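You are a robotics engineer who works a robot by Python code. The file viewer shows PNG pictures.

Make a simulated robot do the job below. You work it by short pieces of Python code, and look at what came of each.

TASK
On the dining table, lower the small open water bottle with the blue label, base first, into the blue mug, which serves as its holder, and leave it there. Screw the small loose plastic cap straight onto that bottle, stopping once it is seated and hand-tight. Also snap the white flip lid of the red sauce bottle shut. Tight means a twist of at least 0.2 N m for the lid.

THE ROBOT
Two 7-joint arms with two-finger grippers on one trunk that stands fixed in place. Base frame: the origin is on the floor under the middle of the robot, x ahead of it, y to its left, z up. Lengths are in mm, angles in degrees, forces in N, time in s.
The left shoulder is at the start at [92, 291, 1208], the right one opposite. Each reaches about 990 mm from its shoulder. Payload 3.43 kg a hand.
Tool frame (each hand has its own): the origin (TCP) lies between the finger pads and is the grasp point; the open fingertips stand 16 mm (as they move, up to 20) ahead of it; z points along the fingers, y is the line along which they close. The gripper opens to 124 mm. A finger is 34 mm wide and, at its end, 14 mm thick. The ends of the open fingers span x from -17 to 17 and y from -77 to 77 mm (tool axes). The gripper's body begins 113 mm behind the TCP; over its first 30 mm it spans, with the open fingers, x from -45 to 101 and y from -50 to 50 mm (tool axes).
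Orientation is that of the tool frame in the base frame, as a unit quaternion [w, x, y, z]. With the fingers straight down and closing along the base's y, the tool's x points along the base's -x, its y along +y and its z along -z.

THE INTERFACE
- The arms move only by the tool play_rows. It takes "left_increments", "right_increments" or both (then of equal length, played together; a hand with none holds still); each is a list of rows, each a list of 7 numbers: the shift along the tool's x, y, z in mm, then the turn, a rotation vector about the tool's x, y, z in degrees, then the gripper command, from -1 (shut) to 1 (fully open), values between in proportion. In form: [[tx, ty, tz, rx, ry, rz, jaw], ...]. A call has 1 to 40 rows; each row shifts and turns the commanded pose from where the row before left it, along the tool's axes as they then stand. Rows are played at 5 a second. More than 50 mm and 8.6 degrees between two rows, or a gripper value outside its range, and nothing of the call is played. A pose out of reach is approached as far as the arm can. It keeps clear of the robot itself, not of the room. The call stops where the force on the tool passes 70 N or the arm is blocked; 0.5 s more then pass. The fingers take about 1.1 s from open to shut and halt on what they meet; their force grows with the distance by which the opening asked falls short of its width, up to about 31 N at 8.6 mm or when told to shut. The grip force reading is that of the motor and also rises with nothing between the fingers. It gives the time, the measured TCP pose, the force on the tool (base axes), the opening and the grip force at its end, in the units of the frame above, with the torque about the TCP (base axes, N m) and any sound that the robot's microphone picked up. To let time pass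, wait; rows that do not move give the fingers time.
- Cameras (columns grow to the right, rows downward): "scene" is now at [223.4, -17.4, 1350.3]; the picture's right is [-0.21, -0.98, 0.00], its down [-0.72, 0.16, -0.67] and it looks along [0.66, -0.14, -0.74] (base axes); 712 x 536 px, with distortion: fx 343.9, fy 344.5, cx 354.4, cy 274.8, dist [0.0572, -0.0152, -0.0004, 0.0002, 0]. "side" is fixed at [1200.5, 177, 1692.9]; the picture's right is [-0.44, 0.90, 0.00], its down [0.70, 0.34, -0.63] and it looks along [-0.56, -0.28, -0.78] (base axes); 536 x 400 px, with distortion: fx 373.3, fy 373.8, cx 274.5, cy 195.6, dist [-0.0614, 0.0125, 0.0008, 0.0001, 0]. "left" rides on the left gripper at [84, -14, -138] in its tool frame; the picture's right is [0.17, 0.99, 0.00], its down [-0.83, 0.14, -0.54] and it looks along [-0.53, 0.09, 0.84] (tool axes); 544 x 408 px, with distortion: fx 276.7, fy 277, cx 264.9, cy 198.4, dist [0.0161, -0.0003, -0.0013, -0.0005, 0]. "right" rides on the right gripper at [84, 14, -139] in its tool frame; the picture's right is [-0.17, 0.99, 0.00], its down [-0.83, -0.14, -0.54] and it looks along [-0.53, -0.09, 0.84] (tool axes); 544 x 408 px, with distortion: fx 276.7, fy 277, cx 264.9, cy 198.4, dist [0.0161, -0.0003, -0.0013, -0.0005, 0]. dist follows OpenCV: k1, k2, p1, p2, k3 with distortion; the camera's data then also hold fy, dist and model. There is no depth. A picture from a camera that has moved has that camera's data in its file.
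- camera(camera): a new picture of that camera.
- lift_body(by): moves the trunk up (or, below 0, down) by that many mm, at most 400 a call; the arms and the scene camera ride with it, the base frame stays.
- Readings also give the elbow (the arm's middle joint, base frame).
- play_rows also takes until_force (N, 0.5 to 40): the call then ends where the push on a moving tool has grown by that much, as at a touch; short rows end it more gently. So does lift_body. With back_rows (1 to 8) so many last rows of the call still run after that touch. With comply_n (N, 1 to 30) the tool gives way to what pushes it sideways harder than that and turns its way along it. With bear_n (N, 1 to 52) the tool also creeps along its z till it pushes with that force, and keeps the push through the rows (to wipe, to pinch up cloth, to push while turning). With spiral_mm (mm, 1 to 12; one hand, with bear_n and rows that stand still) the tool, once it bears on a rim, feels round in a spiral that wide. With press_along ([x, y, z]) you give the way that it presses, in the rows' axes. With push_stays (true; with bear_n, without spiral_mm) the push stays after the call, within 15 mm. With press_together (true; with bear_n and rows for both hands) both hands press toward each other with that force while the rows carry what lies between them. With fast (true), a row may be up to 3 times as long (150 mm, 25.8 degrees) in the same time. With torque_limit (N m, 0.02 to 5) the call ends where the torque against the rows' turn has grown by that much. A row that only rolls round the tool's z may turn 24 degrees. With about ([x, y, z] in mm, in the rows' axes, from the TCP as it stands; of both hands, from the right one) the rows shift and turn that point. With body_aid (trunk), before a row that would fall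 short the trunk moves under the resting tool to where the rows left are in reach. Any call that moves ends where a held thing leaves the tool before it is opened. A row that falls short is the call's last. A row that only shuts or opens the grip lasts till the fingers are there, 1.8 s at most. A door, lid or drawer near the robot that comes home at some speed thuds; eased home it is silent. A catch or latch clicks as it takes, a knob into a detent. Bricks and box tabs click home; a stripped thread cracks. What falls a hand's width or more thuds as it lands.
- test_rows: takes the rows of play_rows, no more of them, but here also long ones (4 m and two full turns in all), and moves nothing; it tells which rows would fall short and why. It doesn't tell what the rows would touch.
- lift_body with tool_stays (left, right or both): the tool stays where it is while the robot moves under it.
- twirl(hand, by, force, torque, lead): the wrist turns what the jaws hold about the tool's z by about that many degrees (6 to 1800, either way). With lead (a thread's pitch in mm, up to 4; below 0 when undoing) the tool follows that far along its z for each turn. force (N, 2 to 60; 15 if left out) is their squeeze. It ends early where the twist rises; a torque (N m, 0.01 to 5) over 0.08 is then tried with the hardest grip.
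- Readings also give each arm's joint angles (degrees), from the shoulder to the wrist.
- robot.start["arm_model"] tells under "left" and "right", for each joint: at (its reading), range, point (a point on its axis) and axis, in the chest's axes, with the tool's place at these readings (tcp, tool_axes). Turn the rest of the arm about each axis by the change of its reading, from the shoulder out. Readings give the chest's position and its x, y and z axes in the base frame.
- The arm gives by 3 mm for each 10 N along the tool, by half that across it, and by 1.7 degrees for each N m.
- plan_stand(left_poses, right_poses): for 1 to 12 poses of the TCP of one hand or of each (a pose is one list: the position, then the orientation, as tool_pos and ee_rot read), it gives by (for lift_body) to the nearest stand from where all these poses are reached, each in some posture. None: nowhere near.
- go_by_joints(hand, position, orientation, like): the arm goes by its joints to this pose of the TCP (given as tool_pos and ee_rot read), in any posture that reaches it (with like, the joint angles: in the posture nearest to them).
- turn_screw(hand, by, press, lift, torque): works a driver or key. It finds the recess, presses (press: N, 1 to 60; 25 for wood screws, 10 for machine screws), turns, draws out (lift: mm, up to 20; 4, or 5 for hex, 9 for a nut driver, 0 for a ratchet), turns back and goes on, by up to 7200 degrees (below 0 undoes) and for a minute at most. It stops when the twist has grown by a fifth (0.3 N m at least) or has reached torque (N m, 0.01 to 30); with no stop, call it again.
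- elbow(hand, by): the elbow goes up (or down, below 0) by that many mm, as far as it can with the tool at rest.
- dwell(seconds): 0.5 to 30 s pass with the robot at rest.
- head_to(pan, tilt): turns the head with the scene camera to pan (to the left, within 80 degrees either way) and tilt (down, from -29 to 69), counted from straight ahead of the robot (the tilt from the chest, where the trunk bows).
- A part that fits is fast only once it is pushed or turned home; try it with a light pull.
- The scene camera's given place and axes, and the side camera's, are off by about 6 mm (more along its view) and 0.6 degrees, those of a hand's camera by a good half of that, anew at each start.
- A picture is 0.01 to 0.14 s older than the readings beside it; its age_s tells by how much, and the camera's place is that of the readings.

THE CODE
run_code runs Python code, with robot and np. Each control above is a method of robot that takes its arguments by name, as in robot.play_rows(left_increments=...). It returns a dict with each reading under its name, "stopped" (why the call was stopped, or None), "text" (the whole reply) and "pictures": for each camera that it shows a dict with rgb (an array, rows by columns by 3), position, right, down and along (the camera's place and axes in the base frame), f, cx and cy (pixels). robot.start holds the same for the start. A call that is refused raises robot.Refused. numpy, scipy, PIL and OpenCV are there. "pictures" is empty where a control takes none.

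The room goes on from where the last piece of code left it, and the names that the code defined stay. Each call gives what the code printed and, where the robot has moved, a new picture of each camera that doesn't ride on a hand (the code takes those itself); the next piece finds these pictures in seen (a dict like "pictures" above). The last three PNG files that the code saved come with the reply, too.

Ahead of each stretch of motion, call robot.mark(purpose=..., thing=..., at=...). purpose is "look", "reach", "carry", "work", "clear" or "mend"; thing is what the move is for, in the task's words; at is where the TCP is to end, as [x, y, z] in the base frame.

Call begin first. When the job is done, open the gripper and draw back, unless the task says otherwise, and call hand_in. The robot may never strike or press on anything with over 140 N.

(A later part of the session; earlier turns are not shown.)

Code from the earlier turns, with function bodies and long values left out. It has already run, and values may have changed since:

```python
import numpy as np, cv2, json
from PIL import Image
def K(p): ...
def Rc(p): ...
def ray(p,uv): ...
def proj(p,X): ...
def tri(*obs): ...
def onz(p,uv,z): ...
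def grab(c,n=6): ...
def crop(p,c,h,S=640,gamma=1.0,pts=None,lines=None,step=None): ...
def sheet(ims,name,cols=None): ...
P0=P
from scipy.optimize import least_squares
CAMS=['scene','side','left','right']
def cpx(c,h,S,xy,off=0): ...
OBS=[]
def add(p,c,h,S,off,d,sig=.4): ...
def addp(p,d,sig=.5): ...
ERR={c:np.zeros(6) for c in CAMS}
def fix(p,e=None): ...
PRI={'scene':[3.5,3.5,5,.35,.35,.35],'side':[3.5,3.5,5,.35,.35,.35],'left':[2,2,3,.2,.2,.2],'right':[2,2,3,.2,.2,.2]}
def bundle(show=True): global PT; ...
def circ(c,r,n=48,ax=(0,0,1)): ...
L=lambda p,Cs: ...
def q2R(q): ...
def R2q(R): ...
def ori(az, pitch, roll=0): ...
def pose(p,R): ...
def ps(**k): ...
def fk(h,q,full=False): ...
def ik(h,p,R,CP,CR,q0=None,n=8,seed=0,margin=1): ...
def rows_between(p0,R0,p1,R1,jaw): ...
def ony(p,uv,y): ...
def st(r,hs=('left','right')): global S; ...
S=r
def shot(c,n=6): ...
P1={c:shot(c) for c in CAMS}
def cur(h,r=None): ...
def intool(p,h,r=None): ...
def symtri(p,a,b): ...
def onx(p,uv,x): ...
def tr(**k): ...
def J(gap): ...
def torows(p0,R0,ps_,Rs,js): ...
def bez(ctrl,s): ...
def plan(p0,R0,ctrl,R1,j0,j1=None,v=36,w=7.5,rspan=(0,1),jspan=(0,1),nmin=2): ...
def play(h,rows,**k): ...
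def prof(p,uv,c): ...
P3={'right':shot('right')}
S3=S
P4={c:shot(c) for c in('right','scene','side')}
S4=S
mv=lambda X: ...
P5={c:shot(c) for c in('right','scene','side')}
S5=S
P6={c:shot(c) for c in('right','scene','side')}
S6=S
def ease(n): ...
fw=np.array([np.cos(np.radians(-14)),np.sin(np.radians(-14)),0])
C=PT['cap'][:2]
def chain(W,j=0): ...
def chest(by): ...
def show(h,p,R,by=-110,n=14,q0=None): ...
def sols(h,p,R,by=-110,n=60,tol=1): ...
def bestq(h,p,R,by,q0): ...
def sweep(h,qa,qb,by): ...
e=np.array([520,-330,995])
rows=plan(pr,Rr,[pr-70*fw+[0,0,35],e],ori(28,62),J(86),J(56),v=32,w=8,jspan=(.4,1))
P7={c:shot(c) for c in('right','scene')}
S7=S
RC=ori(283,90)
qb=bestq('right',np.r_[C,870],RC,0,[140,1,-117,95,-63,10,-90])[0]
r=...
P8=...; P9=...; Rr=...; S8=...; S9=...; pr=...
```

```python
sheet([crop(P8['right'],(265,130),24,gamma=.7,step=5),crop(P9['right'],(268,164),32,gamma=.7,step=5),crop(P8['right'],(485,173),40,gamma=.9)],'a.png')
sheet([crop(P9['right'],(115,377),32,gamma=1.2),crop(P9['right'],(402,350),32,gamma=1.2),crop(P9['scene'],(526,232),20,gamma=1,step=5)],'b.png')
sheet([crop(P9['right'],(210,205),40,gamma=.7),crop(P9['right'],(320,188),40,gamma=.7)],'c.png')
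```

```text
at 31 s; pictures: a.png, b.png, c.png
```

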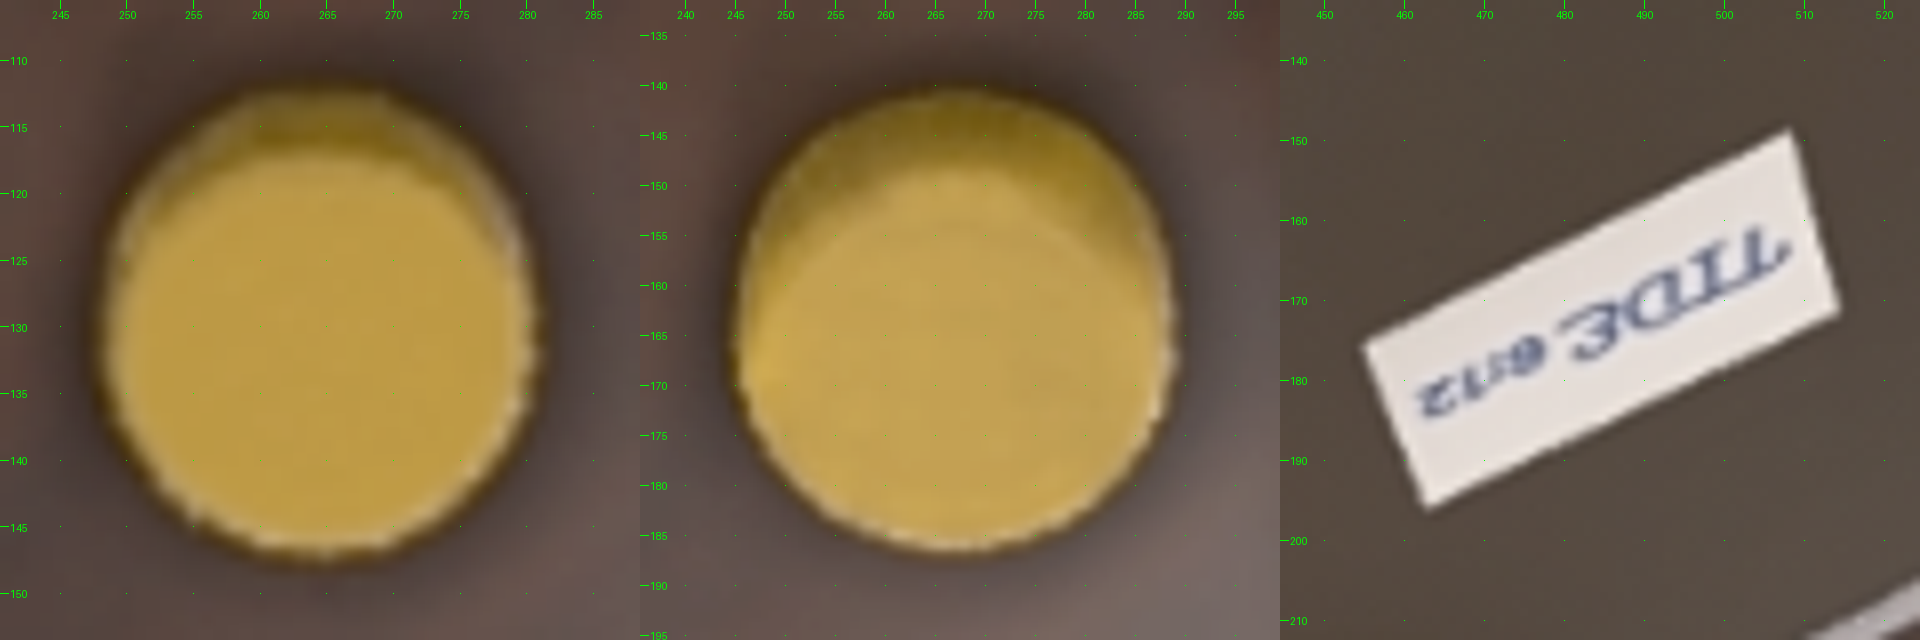

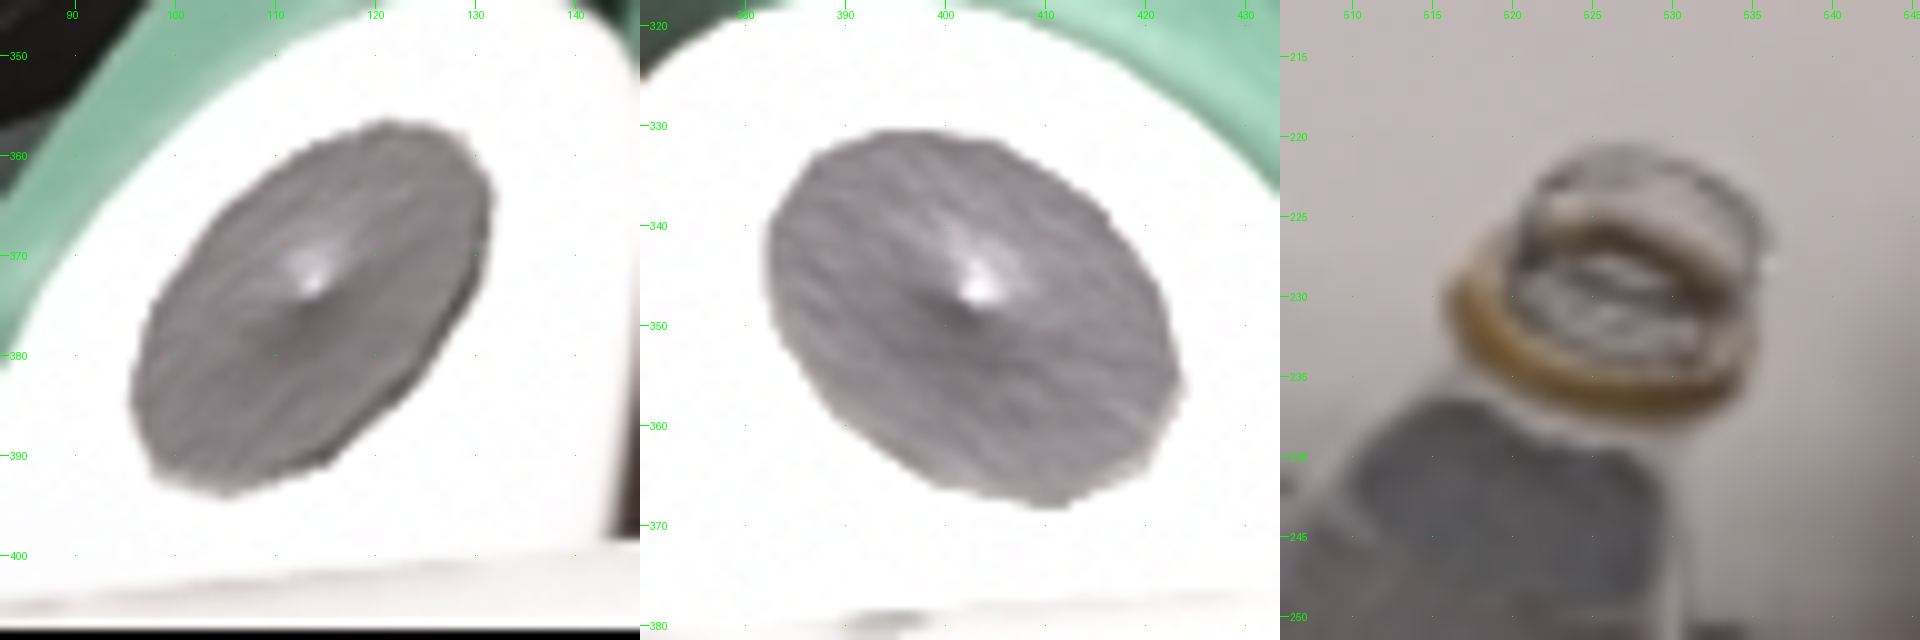

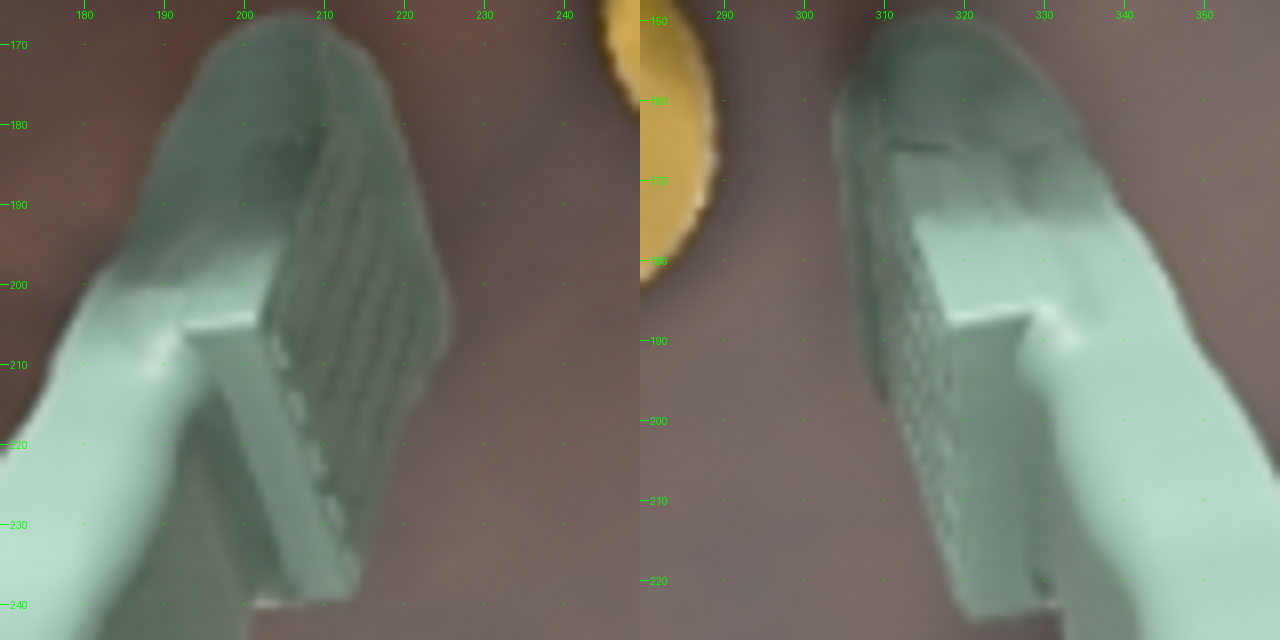

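```python
addp(P8['right'],dict(cap=(264.6,131.9),wfb=(454.5,175.5),wfk=(508.3,148.3),whk=(514.7,171.5),whb=(462.8,196.5)))
addp(P9['right'],dict(cap=(267,167.9)))
addp(P7['right'],dict(ring2=(260.2,157),mouth=(261.3,176.7)),.8)
addp(P9['scene'],dict(ring2=(525.6,231.7),mouth=(528.5,225.5)));addp(P6['scene'],dict(mouth=(566.8,180.5)))
TR=intool(P9['right'],'right',S9)
print(TR['position'],intool(P1['right'],'right',S3)['position'].shape,intool(P7['right'],'right',S7)['position'],intool(P4['right'],'right',S4)['position'])
SYM=[((113.3,375.3),(402.7,348.7)),((202,204.3),(318,188.2)),((213.7,239),(320.5,225)),((210,180.5),(310.5,166))]
def bundle(show=True):
    global PT,DP,SP
    names=sorted({o[1] for o in OBS if sum(q[1]==o[1] for q in OBS)>1})
    X0=[tri(*[(o[0],o[2]) for o in OBS if o[1]==n])[0] for n in names]
    use=[o for o in OBS if o[1] in names];pics=list({id(o[0]):o[0] for o in use}.values());nP=len(pics);nX=len(names)
    grp=[[o for o in use if o[0] is p] for p in pics]
    def res(x):
        E={c:x[6*i:6*i+6] for i,c in enumerate(CAMS)};X=dict(zip(names,x[24:24+3*nX].reshape(-1,3)));D=x[24+3*nX:24+3*nX+6*nP].reshape(-1,6);sp=x[-12:].reshape(4,3)
        r=[]
        for p,g_,d in zip(pics,grp,D):
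            q=fix(p,E[p['cam']]+d);r+=list(((proj(q,[X[o[1]] for o in g_])-[o[2] for o in g_])/np.array([[o[3]] for o in g_])).ravel())
            r+=list(d/np.array([.8,.8,.8,.1,.1,.1])*(100 if p['cam']=='side' else 1))
        for c in CAMS: r+=list(E[c]/PRI[c])
        zs=np.array([X[n][2] for n in ['whk','whb','wfb','wfk','yhk','yhb','yfb','yfk']]); r+=list((zs-zs.mean())/.7)
        q=fix(TR,E['right'])
        r+=list((proj(q,sp*[1,-1,1])-[s[0] for s in SYM]).ravel()/.6)+list((proj(q,sp)-[s[1] for s in SYM]).ravel()/.6)
        r+=[(sp[1,0]+sp[2,0])/.3,(sp[1,1]-sp[2,1])/.2,(sp[1,2]-sp[2,2])/.3,(sp[1,0]-sp[3,0])/.5]
        r+=list((X['mouth']-X['ring2'])[:2]/.4)
        return np.array(r)
    s=least_squares(res,np.r_[np.concatenate([ERR[c] for c in CAMS]),np.ravel(X0),np.zeros(6*nP),[11,39,-99,11,27,-15,-11,27,-15,11,27,10]],loss='soft_l1',f_scale=2,max_nfev=30)
    for i,c in enumerate(CAMS): ERR[c]=s.x[6*i:6*i+6]
    PT=dict(zip(names,s.x[24:24+3*nX].reshape(-1,3)));SP=s.x[-12:].reshape(4,3)
    sd=np.sqrt(np.diag(np.linalg.inv(s.jac.T@s.jac)))
    for i,c in enumerate(CAMS): print(c,ERR[c].round(2),sd[6*i:6*i+6].round(2))
    for i,n in enumerate(names):
        if n in('cap','mug','ring','ring2','mouth','noz','tc','wfb'): print(n,PT[n].round(1),sd[24+3*i:27+3*i].round(1))
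    print(SP.round(1),'rms',np.sqrt((s.fun**2).mean()),np.abs(s.fun).max())
bundle()
p=fix(P9['right']);c=onz(p,(267,167.9),PT['cap'][2]);print(c,onz(fix(P8['right']),(264.6,131.9),PT['cap'][2]))
Cs=[circ(c,15),circ(c-[0,0,13],15.2)]
sheet([crop(p,(268,164),32,gamma=.7,step=5,lines=L(p,Cs))],'a.png')
```

```text
[  85.06363706   13.1950006  -136.78380609] (3,) [  84.47303187   15.85388326 -139.56149638] [  84.79868173   15.34715631 -137.52188324]
scene [-0.83 -3.49  5.18 -0.35 -0.47 -0.1 ] [1.83 2.03 1.58 0.17 0.15 0.12]
side [ 1.16 -0.01 -2.52  0.11  0.01  0.11] [2.84 2.91 2.6  0.16 0.15 0.15]
left [-0.83  0.03  0.35  0.04  0.03 -0.13] [1.5  1.39 1.7  0.13 0.15 0.13]
right [ 2.18 -0.65 -4.52 -0.14 -0.08  0.04] [0.38 1.36 1.5  0.14 0.12 0.09]
cap [510.  -27.8 735. ] [0.7 1.  2.3]
mouth [ 645.1 -437.   943.7] [1.4 0.8 1.6]
mug [ 645.7 -437.7  818.9] [1.1 1.  2.1]
noz [835.3 269.5 902.2] [1.5 1.4 1.9]
ring [ 880.8 -434.9  922.9] [1.4 0.9 1.7]
ring2 [ 645.1 -436.8  930.4] [1.4 0.8 1.5]
tc [ 736.2 -637.8  720.3] [1.6 2.  3. ]
wfb [708.7 -61.8 740.3] [0.9 0.9 2. ]
[[  14.    38.3 -102. ]
 [  12.2   30.8  -17.7]
 [ -12.1   30.8  -17.7]
 [  12.2   30.7    8.2]] rms 0.42470857419663355 1.5305801209279934
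[510.  -27.6 735. ] [510.4 -27.9 735. ]
at 31 s; pictures: a.png
```

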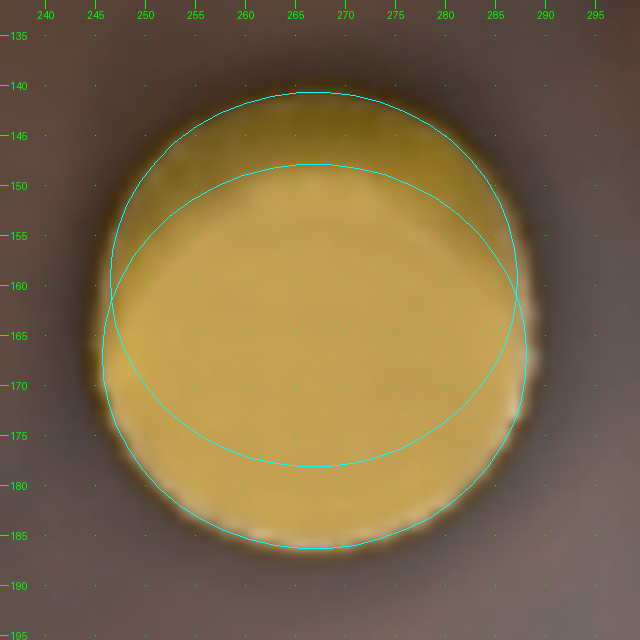

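```python
OFF={'right':np.array([84,14,-138.5]),'left':np.array([84,-14,-138.5])}
def tcpc(p,h,r):
    T,R=cur(h,r);return p['position']-R@OFF[h]
for p_,r_ in ((P3,S3),(P4,S4),(P5,S5),(P6,S6),(P7,S7),(P8,S8),(P9,S9)): print(tcpc(p_['right'],'right',r_).round(1),r_['right_tool_pos'])
def now(h):
    p=robot.camera(camera=h)['pictures'][h];return tcpc(p,h,S),cur(h)[1]
pr,Rr=now('right');C=np.array([510.1,-27.7])
ps_=[np.r_[pr[:2]*.5+C*.5,767],np.r_[C,762]]+[np.r_[C,z] for z in (757,752,748,745.5,744,742.5,741,739.5,738,736.5)]
play('right',torows(pr,Rr,ps_,[RC]*len(ps_),[J(56),J(50)]+[J(46)]*(len(ps_)-2)),until_force=2.5)
print(now('right')[0])
P10={c:shot(c) for c in('right','scene')};S10=S
p=fix(P10['right']);T,R=now('right')
Cs=[circ(T+R@[0,0,6.5],15),circ(T+R@[0,0,20],15.2)]
sheet([crop(p,(268,190),60,gamma=.7,lines=L(p,Cs)),crop(P10['scene'],(328,392),24,gamma=.7,step=5)],'a.png')
```

```text
[ 879.2 -434.7  839.5] [880.2, -436.2, 839.7]
[ 644.5 -435.5  953.4] [644.0, -436.8, 954.7]
[ 643.4 -439.4  845.7] [643.6, -439.7, 847.6]
[ 644.5 -439.   844.4] [644.5, -439.1, 847.2]
[ 645.2 -439.1  955. ] [645.8, -441.2, 954.6]
[508.3 -26.6 853.5] [508.6, -26.3, 855.2]
[506.5 -28.7 769.6] [507.5, -29.6, 771.3]
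t 33.8 stopped stopped in row 10 (right hand): the force on the tool changed by as much as was asked; the commanded pose now lies on the row's line, as far along as the tool got
right [510.5, -27.5, 745.0] [0.0, 0.62, 0.785, -0.003] F [-0.2, 0.2, 0.3] T [-0.01, -0.01, 0.02] gap 46.0 0.0 q [127.5, -1.3, -123.6, 91.8, -56.4, 3.8, -100.5] el [474.8, -256.5, 1221.3]
["right joints allow a turn about the tool's z of: [280.0, -30.0]", "stopped in row 10 (right hand): the force on the tool changed by as much as was asked; the commanded pose now lies on the row's line, as far along as the tool got"]
[510.72785814 -27.80908284 743.78067165]
at 34 s; pictures: scene, side, a.png
```

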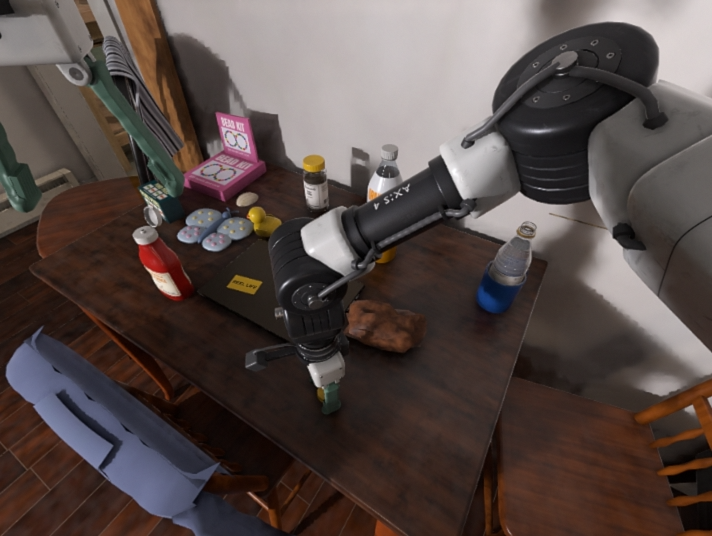

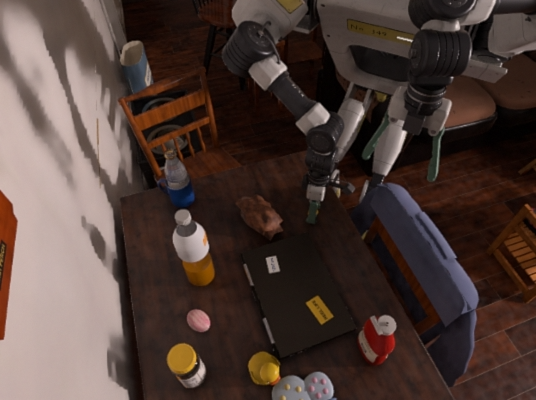

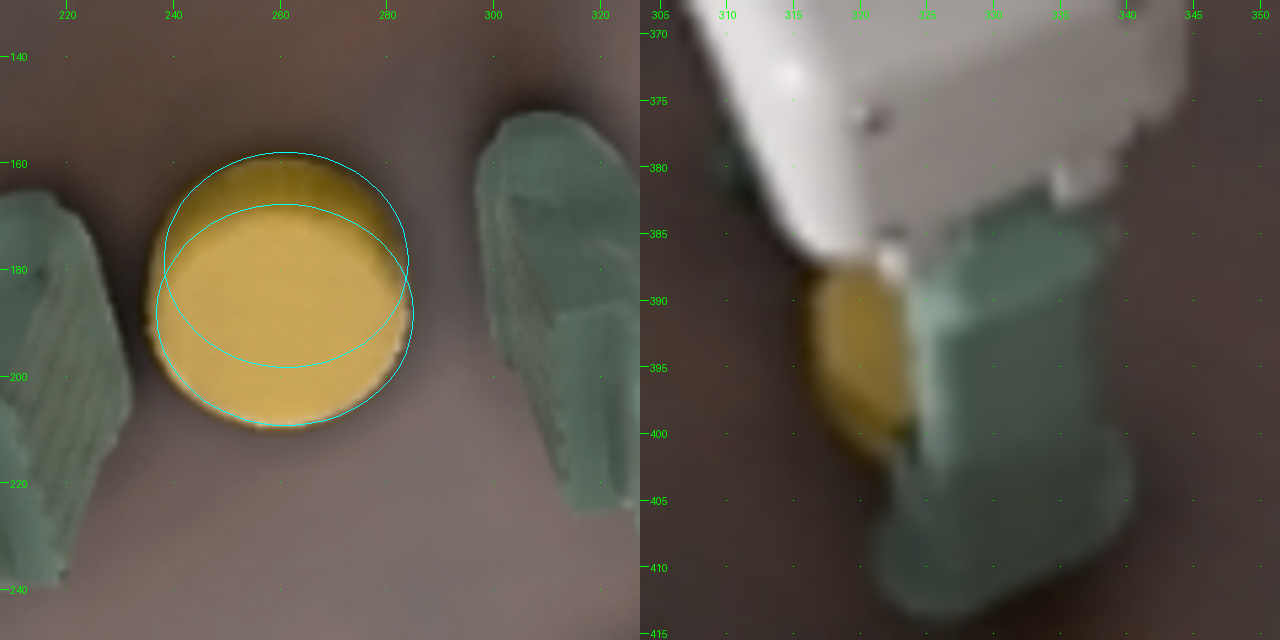

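```python
play('right',[[0,-0.6,1.5,0,0,0,J(38)],[0,0,0,0,0,0,-1],[0,0,0,0,0,0,-1]])
print(now('right')[0])
P11={c:shot(c) for c in('right','scene')};S11=S
p=fix(P11['right']);T,R=now('right')
Cs=[circ(T+R@[0,0,6.5],15),circ(T+R@[0,0,20],15.2)]
sheet([crop(p,(262,190),50,gamma=.7,lines=L(p,Cs)),crop(p,(262,190),50,gamma=.7)],'a.png')
N=PT['mouth'].copy();e=np.r_[N[:2],N[2]+20+22]
rows=plan(T,R,[T+[0,0,150],e+[-70,200,30],e],RC,-1,v=42);print(len(rows),tr(right_increments=rows+[[0,0,28,0,0,0,-1],[0,0,0,0,0,150,-1],[0,0,0,0,0,150,-1]]))
```

```text
t 34.6 stopped None
right [509.4, -27.5, 743.8] [0.001, 0.62, 0.784, -0.001] F [0.4, -0.7, 3.1] T [0.0, 0.01, -0.01] gap 31.5 31.5 q [127.4, -1.2, -123.6, 92.0, -56.3, 3.4, -100.4] el [473.9, -255.3, 1220.6]
["right joints allow a turn about the tool's z of: [280.0, -30.0]"]
[510.28211075 -25.45416763 743.04124525]
19 every row is in reach
at 35 s; pictures: scene, side, a.png
```

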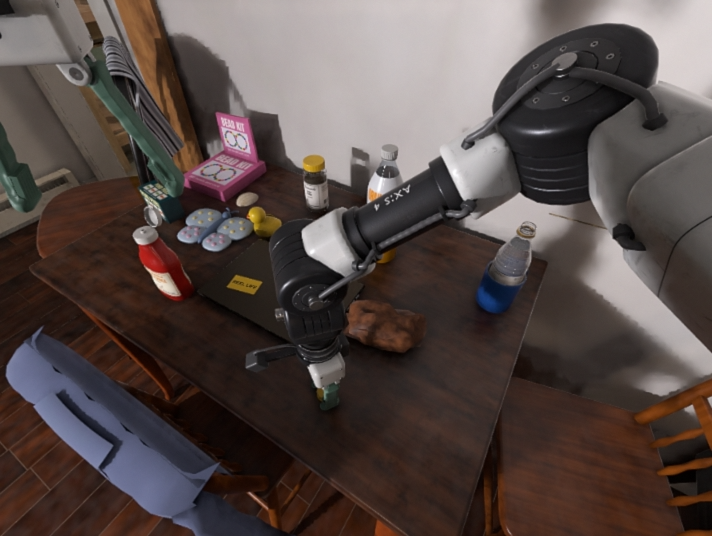

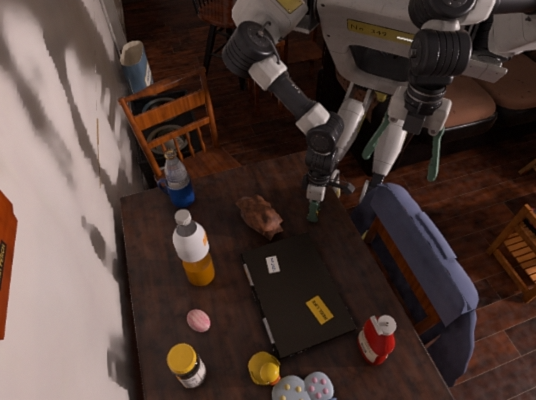

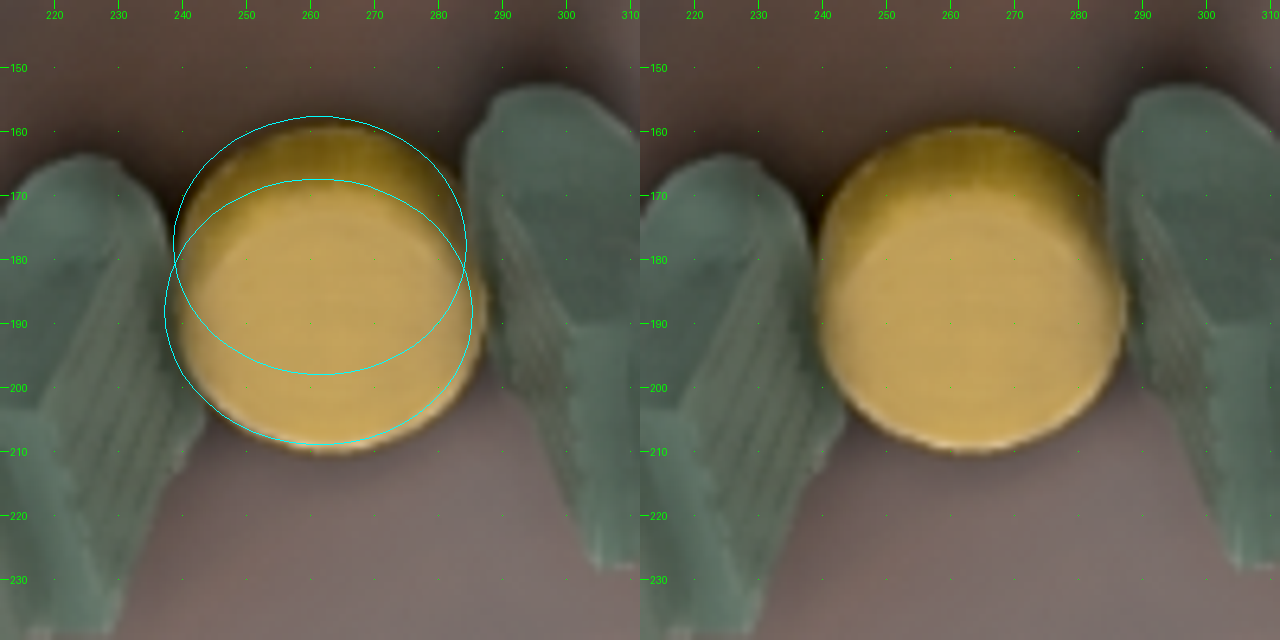

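```python
T=np.array([510,-27.3,742.5]);e=np.r_[N[:2],N[2]+20+42]
rows=plan(T,RC,[T+[0,0,150],e+[-70,200,15],e],RC,-1,v=42)
t=tr(right_increments=rows);print(t)
if t.startswith('every'):
    robot.mark(purpose='carry',thing='small loose plastic cap',at=[float(N[0]),float(N[1]),float(N[2]+15)])
    play('right',rows)
    P12={c:shot(c) for c in('right','scene','side')};S12=S
    T,R=now('right');print(T,e)
    Cs=[circ(T+R@[0,0,6.5],15),circ(T+R@[0,0,20],15.2),circ(N,12.3),circ(PT['ring2'],15.3)]
    f={c:fix(P12[c]) for c in P12}
    sheet([crop(f['right'],(262,172),50,gamma=.8,lines=L(f['right'],Cs)),crop(f['right'],(262,172),50,gamma=.8),crop(f['scene'],(535,215),36,gamma=.9,lines=L(f['scene'],Cs))],'a.png')
```

```text
every row is in reach
t 38.7 stopped None
right [647.2, -434.9, 1008.3] [0.0, 0.62, 0.784, -0.001] F [-0.5, 0.1, 1.0] T [0.01, -0.01, 0.04] gap 31.5 30.7 q [158.4, 35.8, -136.8, 79.3, -71.8, 31.9, -156.4] el [369.7, -497.2, 1377.0]
["right joints allow a turn about the tool's z of: [330.0, -20.0]"]
[ 647.16485566 -432.7825051  1007.9265083 ] [ 645.1495263  -437.00188904 1005.73271427]
at 39 s; pictures: scene, side, a.png
```

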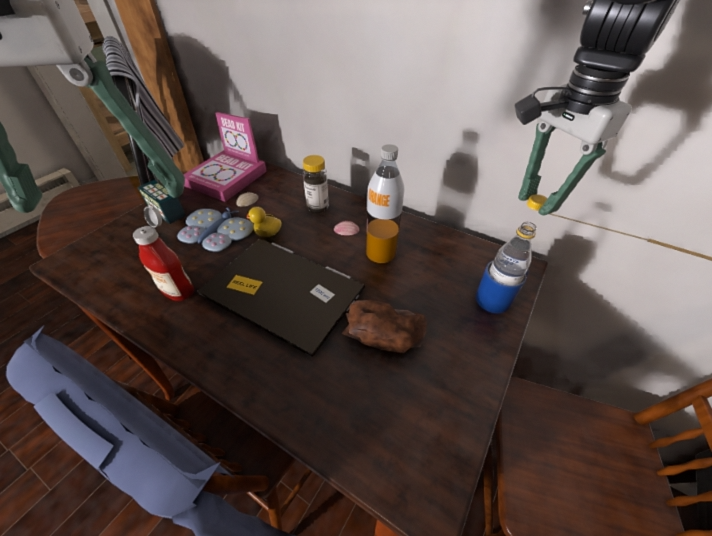

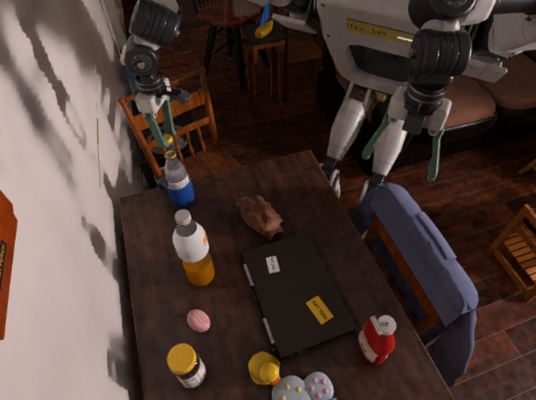

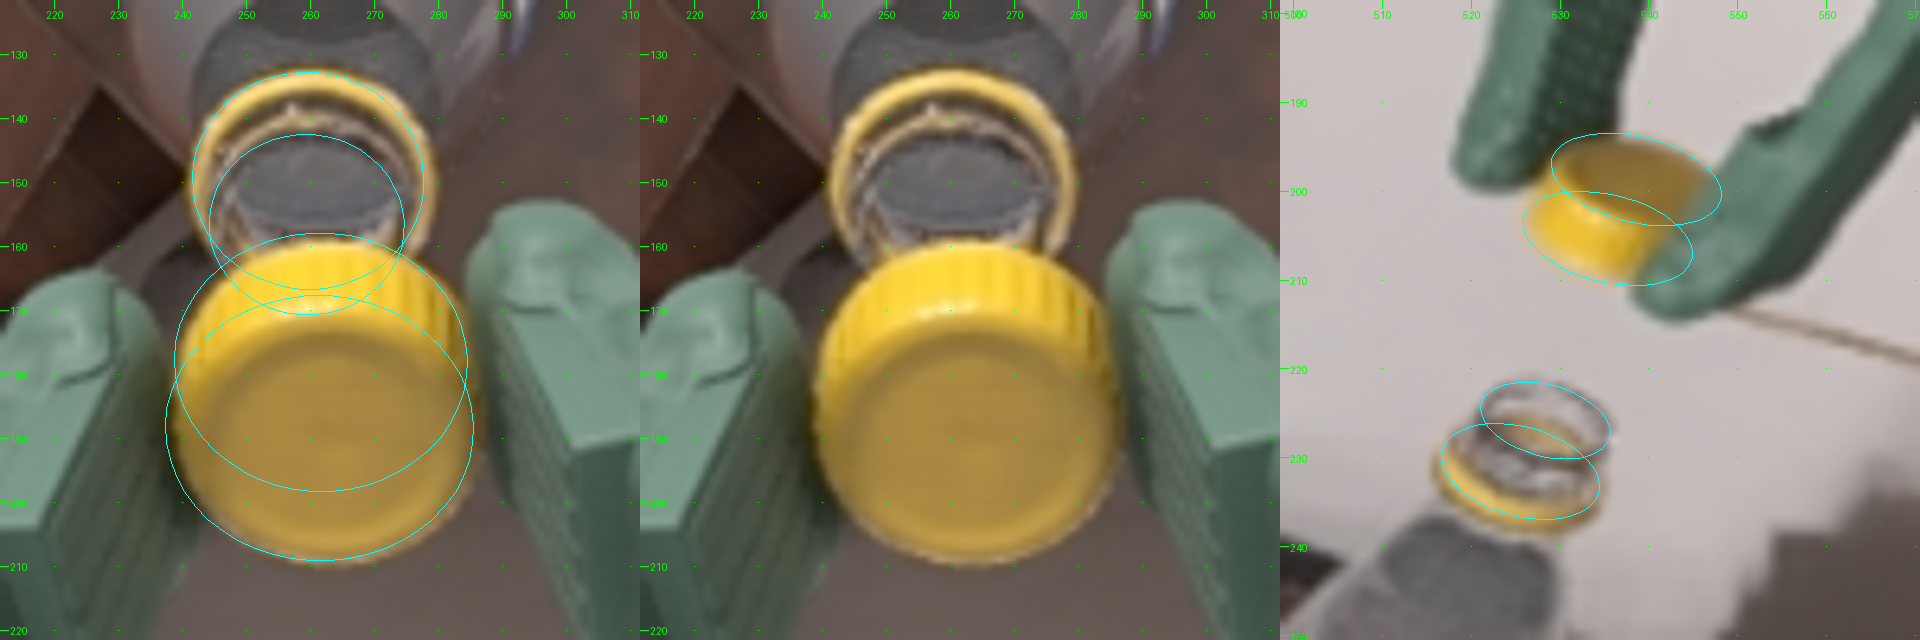

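```python
tl=[intool(p_['right'],'right',r_) for p_,r_ in ((P3,S3),(P4,S4),(P5,S5),(P6,S6),(P7,S7),(P8,S8),(P9,S9),(P10,S10),(P11,S11),(P12,S12))]
TRm=dict(tl[0]);
for k in('position','right','down','along'):TRm[k]=np.mean([t[k] for t in tl],0)
print(TRm['position']);HC=fix(TRm)
capt=onz(HC,(263,189.8),6.5);rng=onz(HC,(260.3,150),77.6);print(capt,rng,'base',RC@(rng-capt),'by readings',N[:2]-cur('right')[0][:2])
d=rng-capt
rows=[[d[0]*f_,d[1]*f_,38*g_,0,0,0,-1] for f_,g_ in ((.3,.15),(.4,.33),(.3,.33),(0,.19))]
play('right',[[float(x) for x in r_] for r_ in rows])
P13={c:shot(c) for c in('right','scene','side')};S13=S
T,R=cur('right')
Cs=[circ(T+R@[0,0,6.5],15),circ(T+R@[0,0,20],15.2),circ(N,12.3),circ(PT['ring2'],15.3)]
f={c:fix(P13[c]) for c in P13}
Ct=[circ(capt,15.2),circ(capt+[0,0,13.5],15.2),circ(capt+[0,0,33.1],15.9)]
sheet([crop(f['right'],(262,177),40,gamma=.8,lines=L(HC,Ct),step=5),crop(f['scene'],(528,225),24,gamma=.9,step=5),crop(f['side'],(170,152),16,gamma=.7,step=5)],'a.png')
```

```text
[  85.02326603   14.53974493 -137.70421724]
[1.1 1.7 6.5] [-1.8 -1.5 77.6] base [ -2.46562615  -3.54551656 -71.1       ] by readings [-2.0504737  -2.10188904]
t 40.0 stopped None
right [645.8, -438.4, 968.2] [0.001, 0.62, 0.784, -0.002] F [0.0, -0.2, 0.0] T [0.01, 0.01, 0.02] gap 31.5 30.7 q [154.0, 38.2, -134.1, 80.6, -70.8, 27.2, -155.7] el [374.6, -509.8, 1351.7]
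["right joints allow a turn about the tool's z of: [330.0, -20.0]"]
at 40 s; pictures: scene, side, a.png
```

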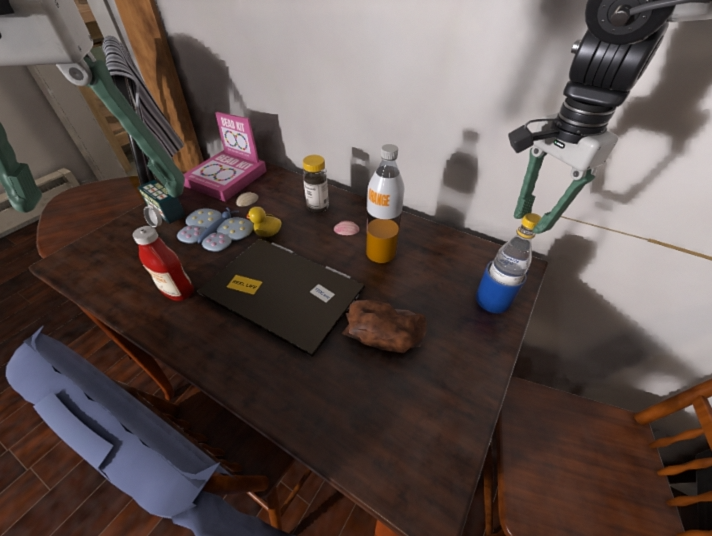

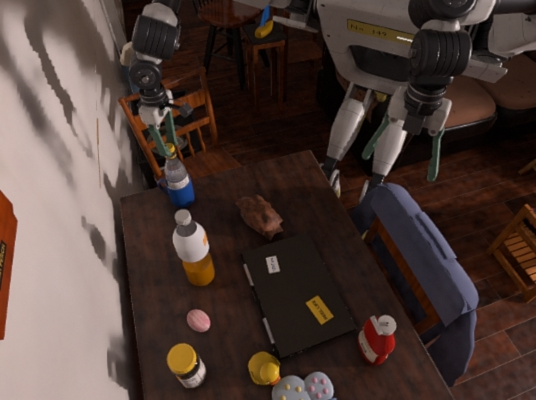

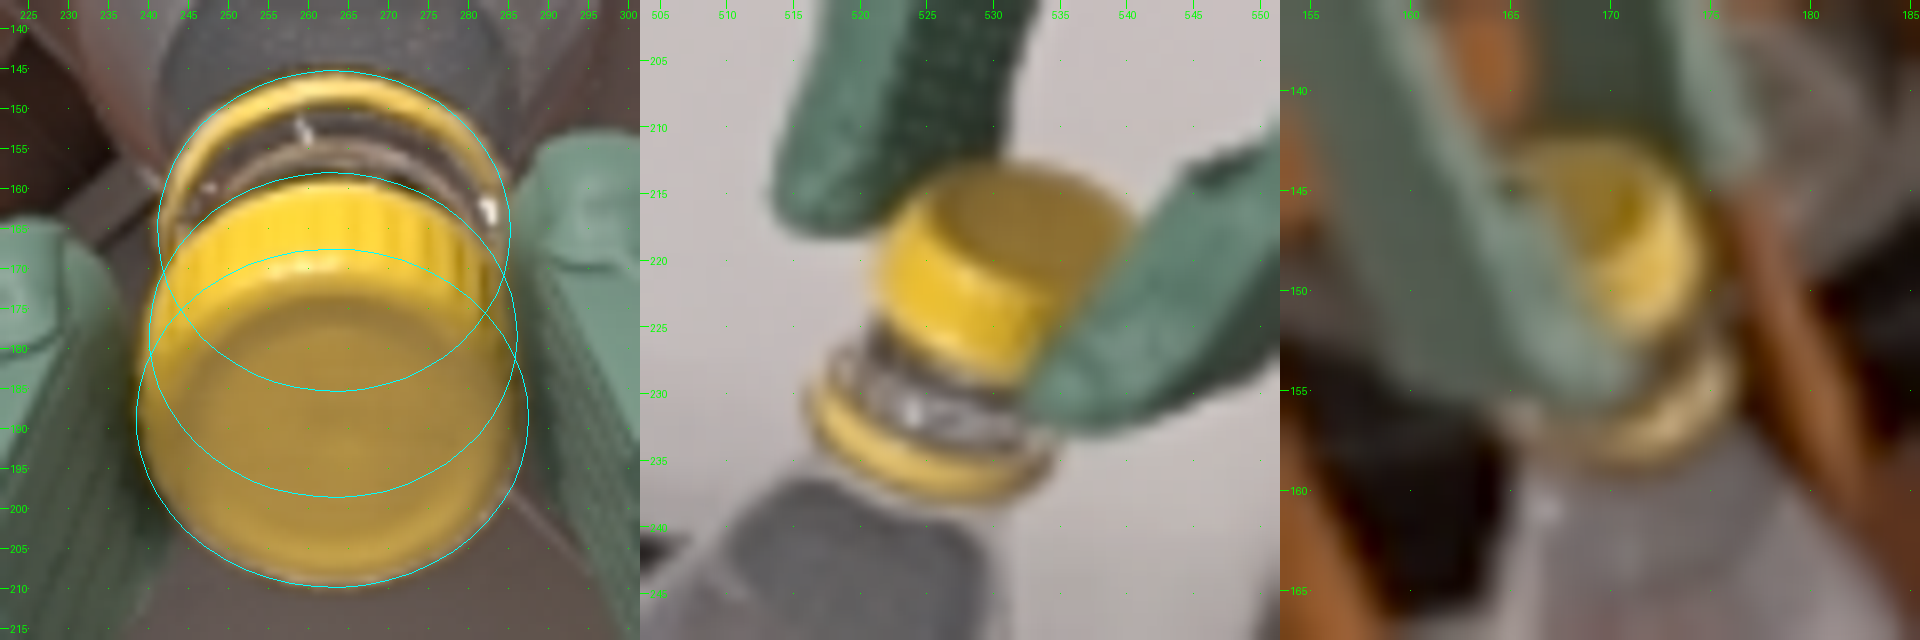

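```python
play('right',[[0,0,2,0,0,0,-1]]*2+[[0,0,1.3,0,0,0,-1]]*11,until_force=4)
def look(name='a.png'):
    Pn={c:shot(c) for c in('right','scene','side')}
    sheet([crop(Pn['right'],(262,177),40,gamma=.8,step=5),crop(Pn['scene'],(528,225),24,gamma=.9,step=5),crop(Pn['scene'],(508,268),48,gamma=.8)],name);return Pn
P14=look();S14=S
print(tcpc(P14['right'],'right',S),tcpc(P13['right'],'right',S13))
```

```text
t 42.5 stopped stopped in row 10 (right hand): the force on the tool changed by as much as was asked; the commanded pose now lies on the row's line, as far along as the tool got
right [644.1, -438.4, 956.8] [0.001, 0.62, 0.784, -0.001] F [0.1, 0.2, 0.4] T [0.0, 0.0, -0.02] gap 31.5 30.6 q [152.9, 38.7, -133.9, 81.0, -69.8, 26.2, -155.3] el [375.9, -514.3, 1345.5]
["right joints allow a turn about the tool's z of: [330.0, -20.0]", "stopped in row 10 (right hand): the force on the tool changed by as much as was asked; the commanded pose now lies on the row's line, as far along as the tool got"]
[ 643.78211075 -439.15416763  957.14124525] [ 644.71041618 -438.67107324  967.26830684]
at 43 s; pictures: scene, side, a.png
```

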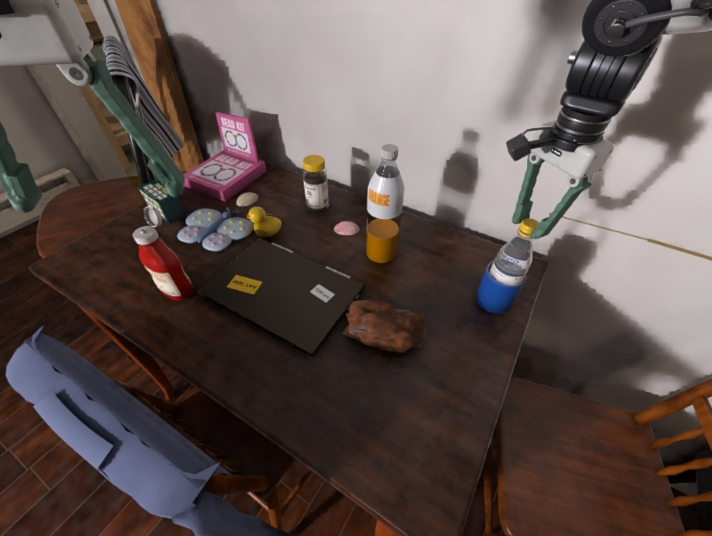

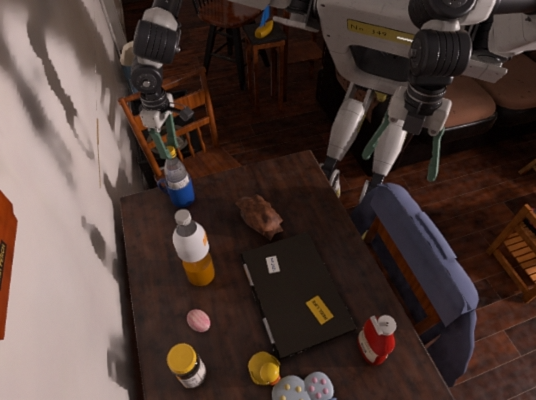

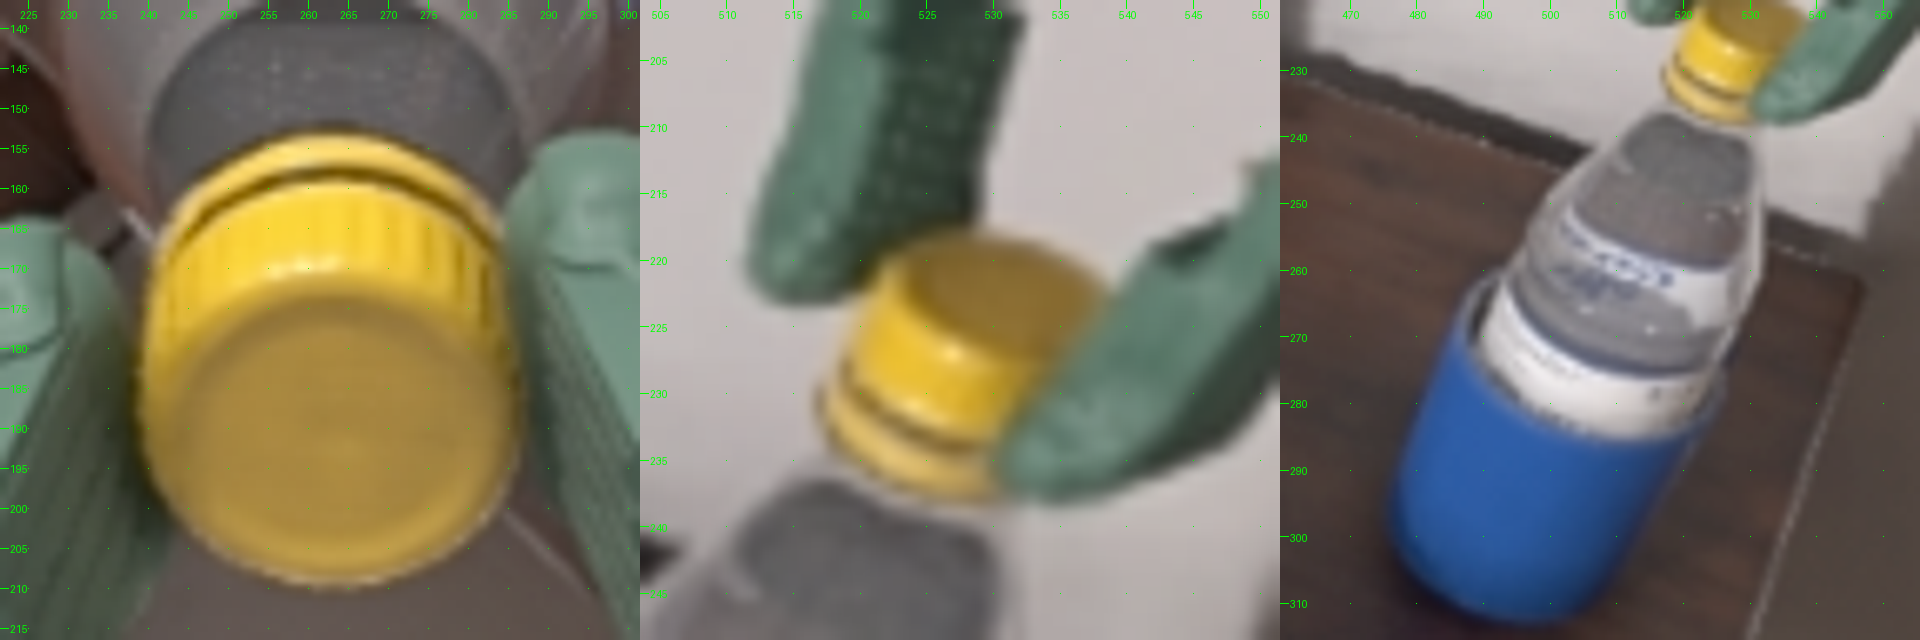

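```python
robot.mark(purpose='work',thing='small loose plastic cap',at=[644.5,-438.5,953])
Z=[0,0,0,0,0,0,-1]
play('right',[Z]*3+[[0,0,0,0,0,7,-1]]+[[0,0,0,0,0,14,-1]]*11,bear_n=12,torque_limit=0.15)
P15=look();S15=S
```

```text
t 46.0 stopped None
right [644.9, -438.7, 953.7] [0.002, 0.876, -0.482, 0.003] F [-0.1, -1.5, 11.5] T [0.0, 0.07, 0.03] gap 31.5 31.6 q [141.4, 43.1, -111.2, 76.6, -85.2, 14.6, -0.9] el [382.5, -532.2, 1292.2]
["right joints allow a turn about the tool's z of: [170.0, -180.0]"]
at 46 s; pictures: scene, side, a.png
```

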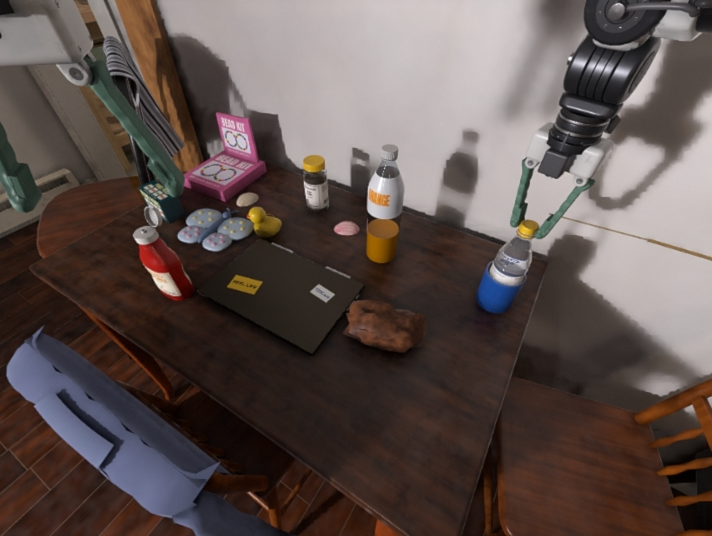

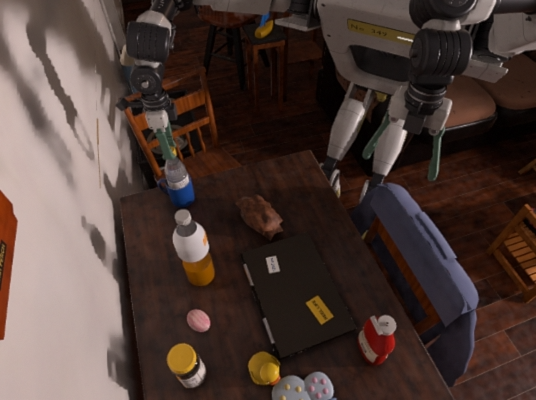

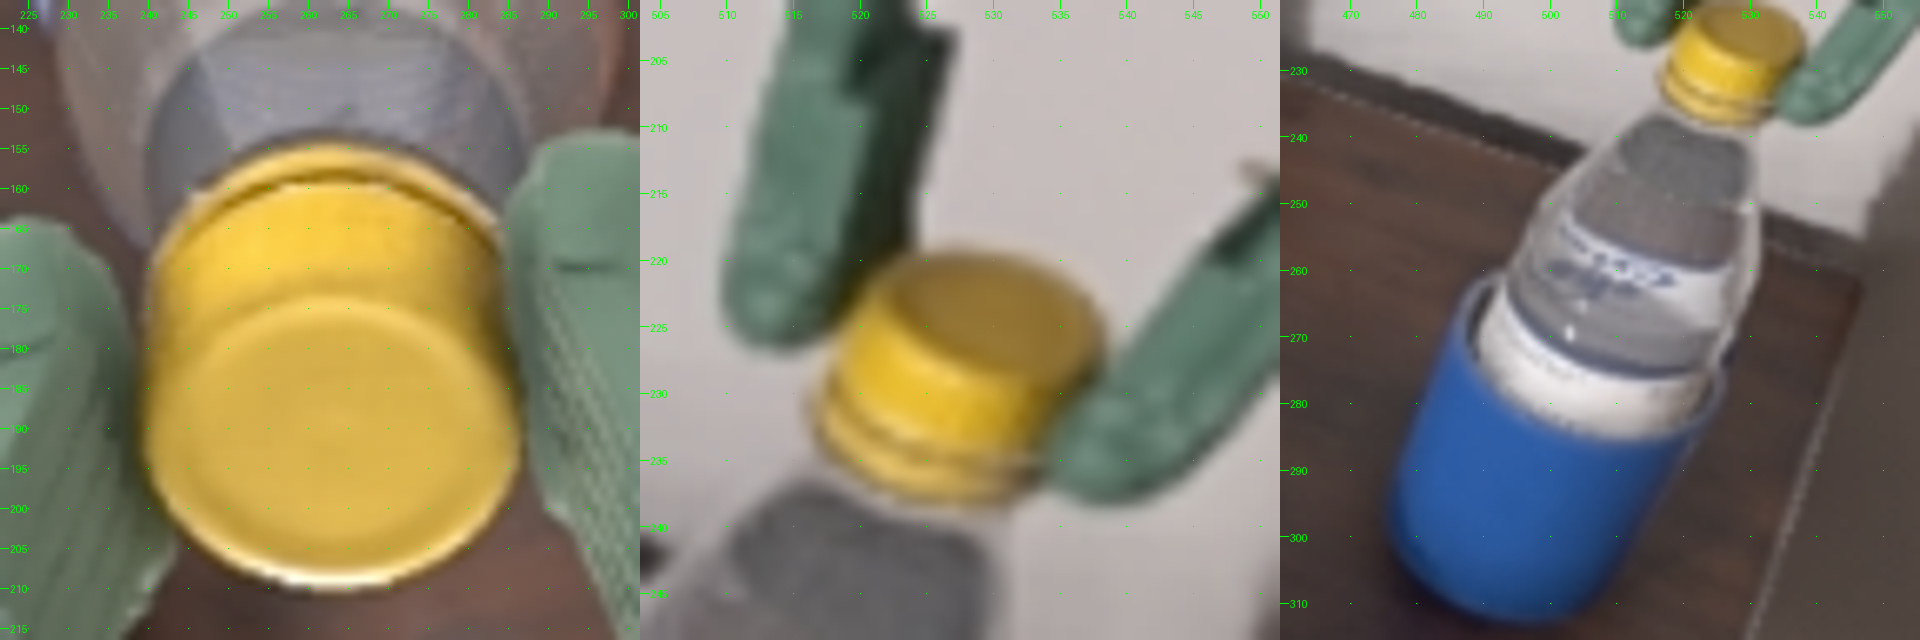

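```python
rows=[[0,0,0,0,0,6,-1]]+[[0,0,0,0,0,12,-1]]*6+[[0,0,0,0,0,8,-1]]*10
print(tr(right_increments=rows))
play('right',rows,bear_n=18,torque_limit=0.14)
P16=look();S16=S
```

```text
every row is in reach
t 48.6 stopped stopped in row 11 (right hand): the torque grew by the amount asked; the commanded pose is now the measured one
right [645.6, -439.0, 954.3] [0.0, -0.245, 0.97, -0.001] F [0.4, -0.3, 2.1] T [0.12, 0.06, -0.06] gap 31.5 30.4 q [141.5, 43.2, -111.4, 76.6, -84.9, 14.9, 93.2] el [382.5, -532.2, 1292.2]
["right joints allow a turn about the tool's z of: [70.0, -270.0]", 'stopped in row 11 (right hand): the torque grew by the amount asked; the commanded pose is now the measured one']
at 49 s; pictures: scene, side, a.png
```

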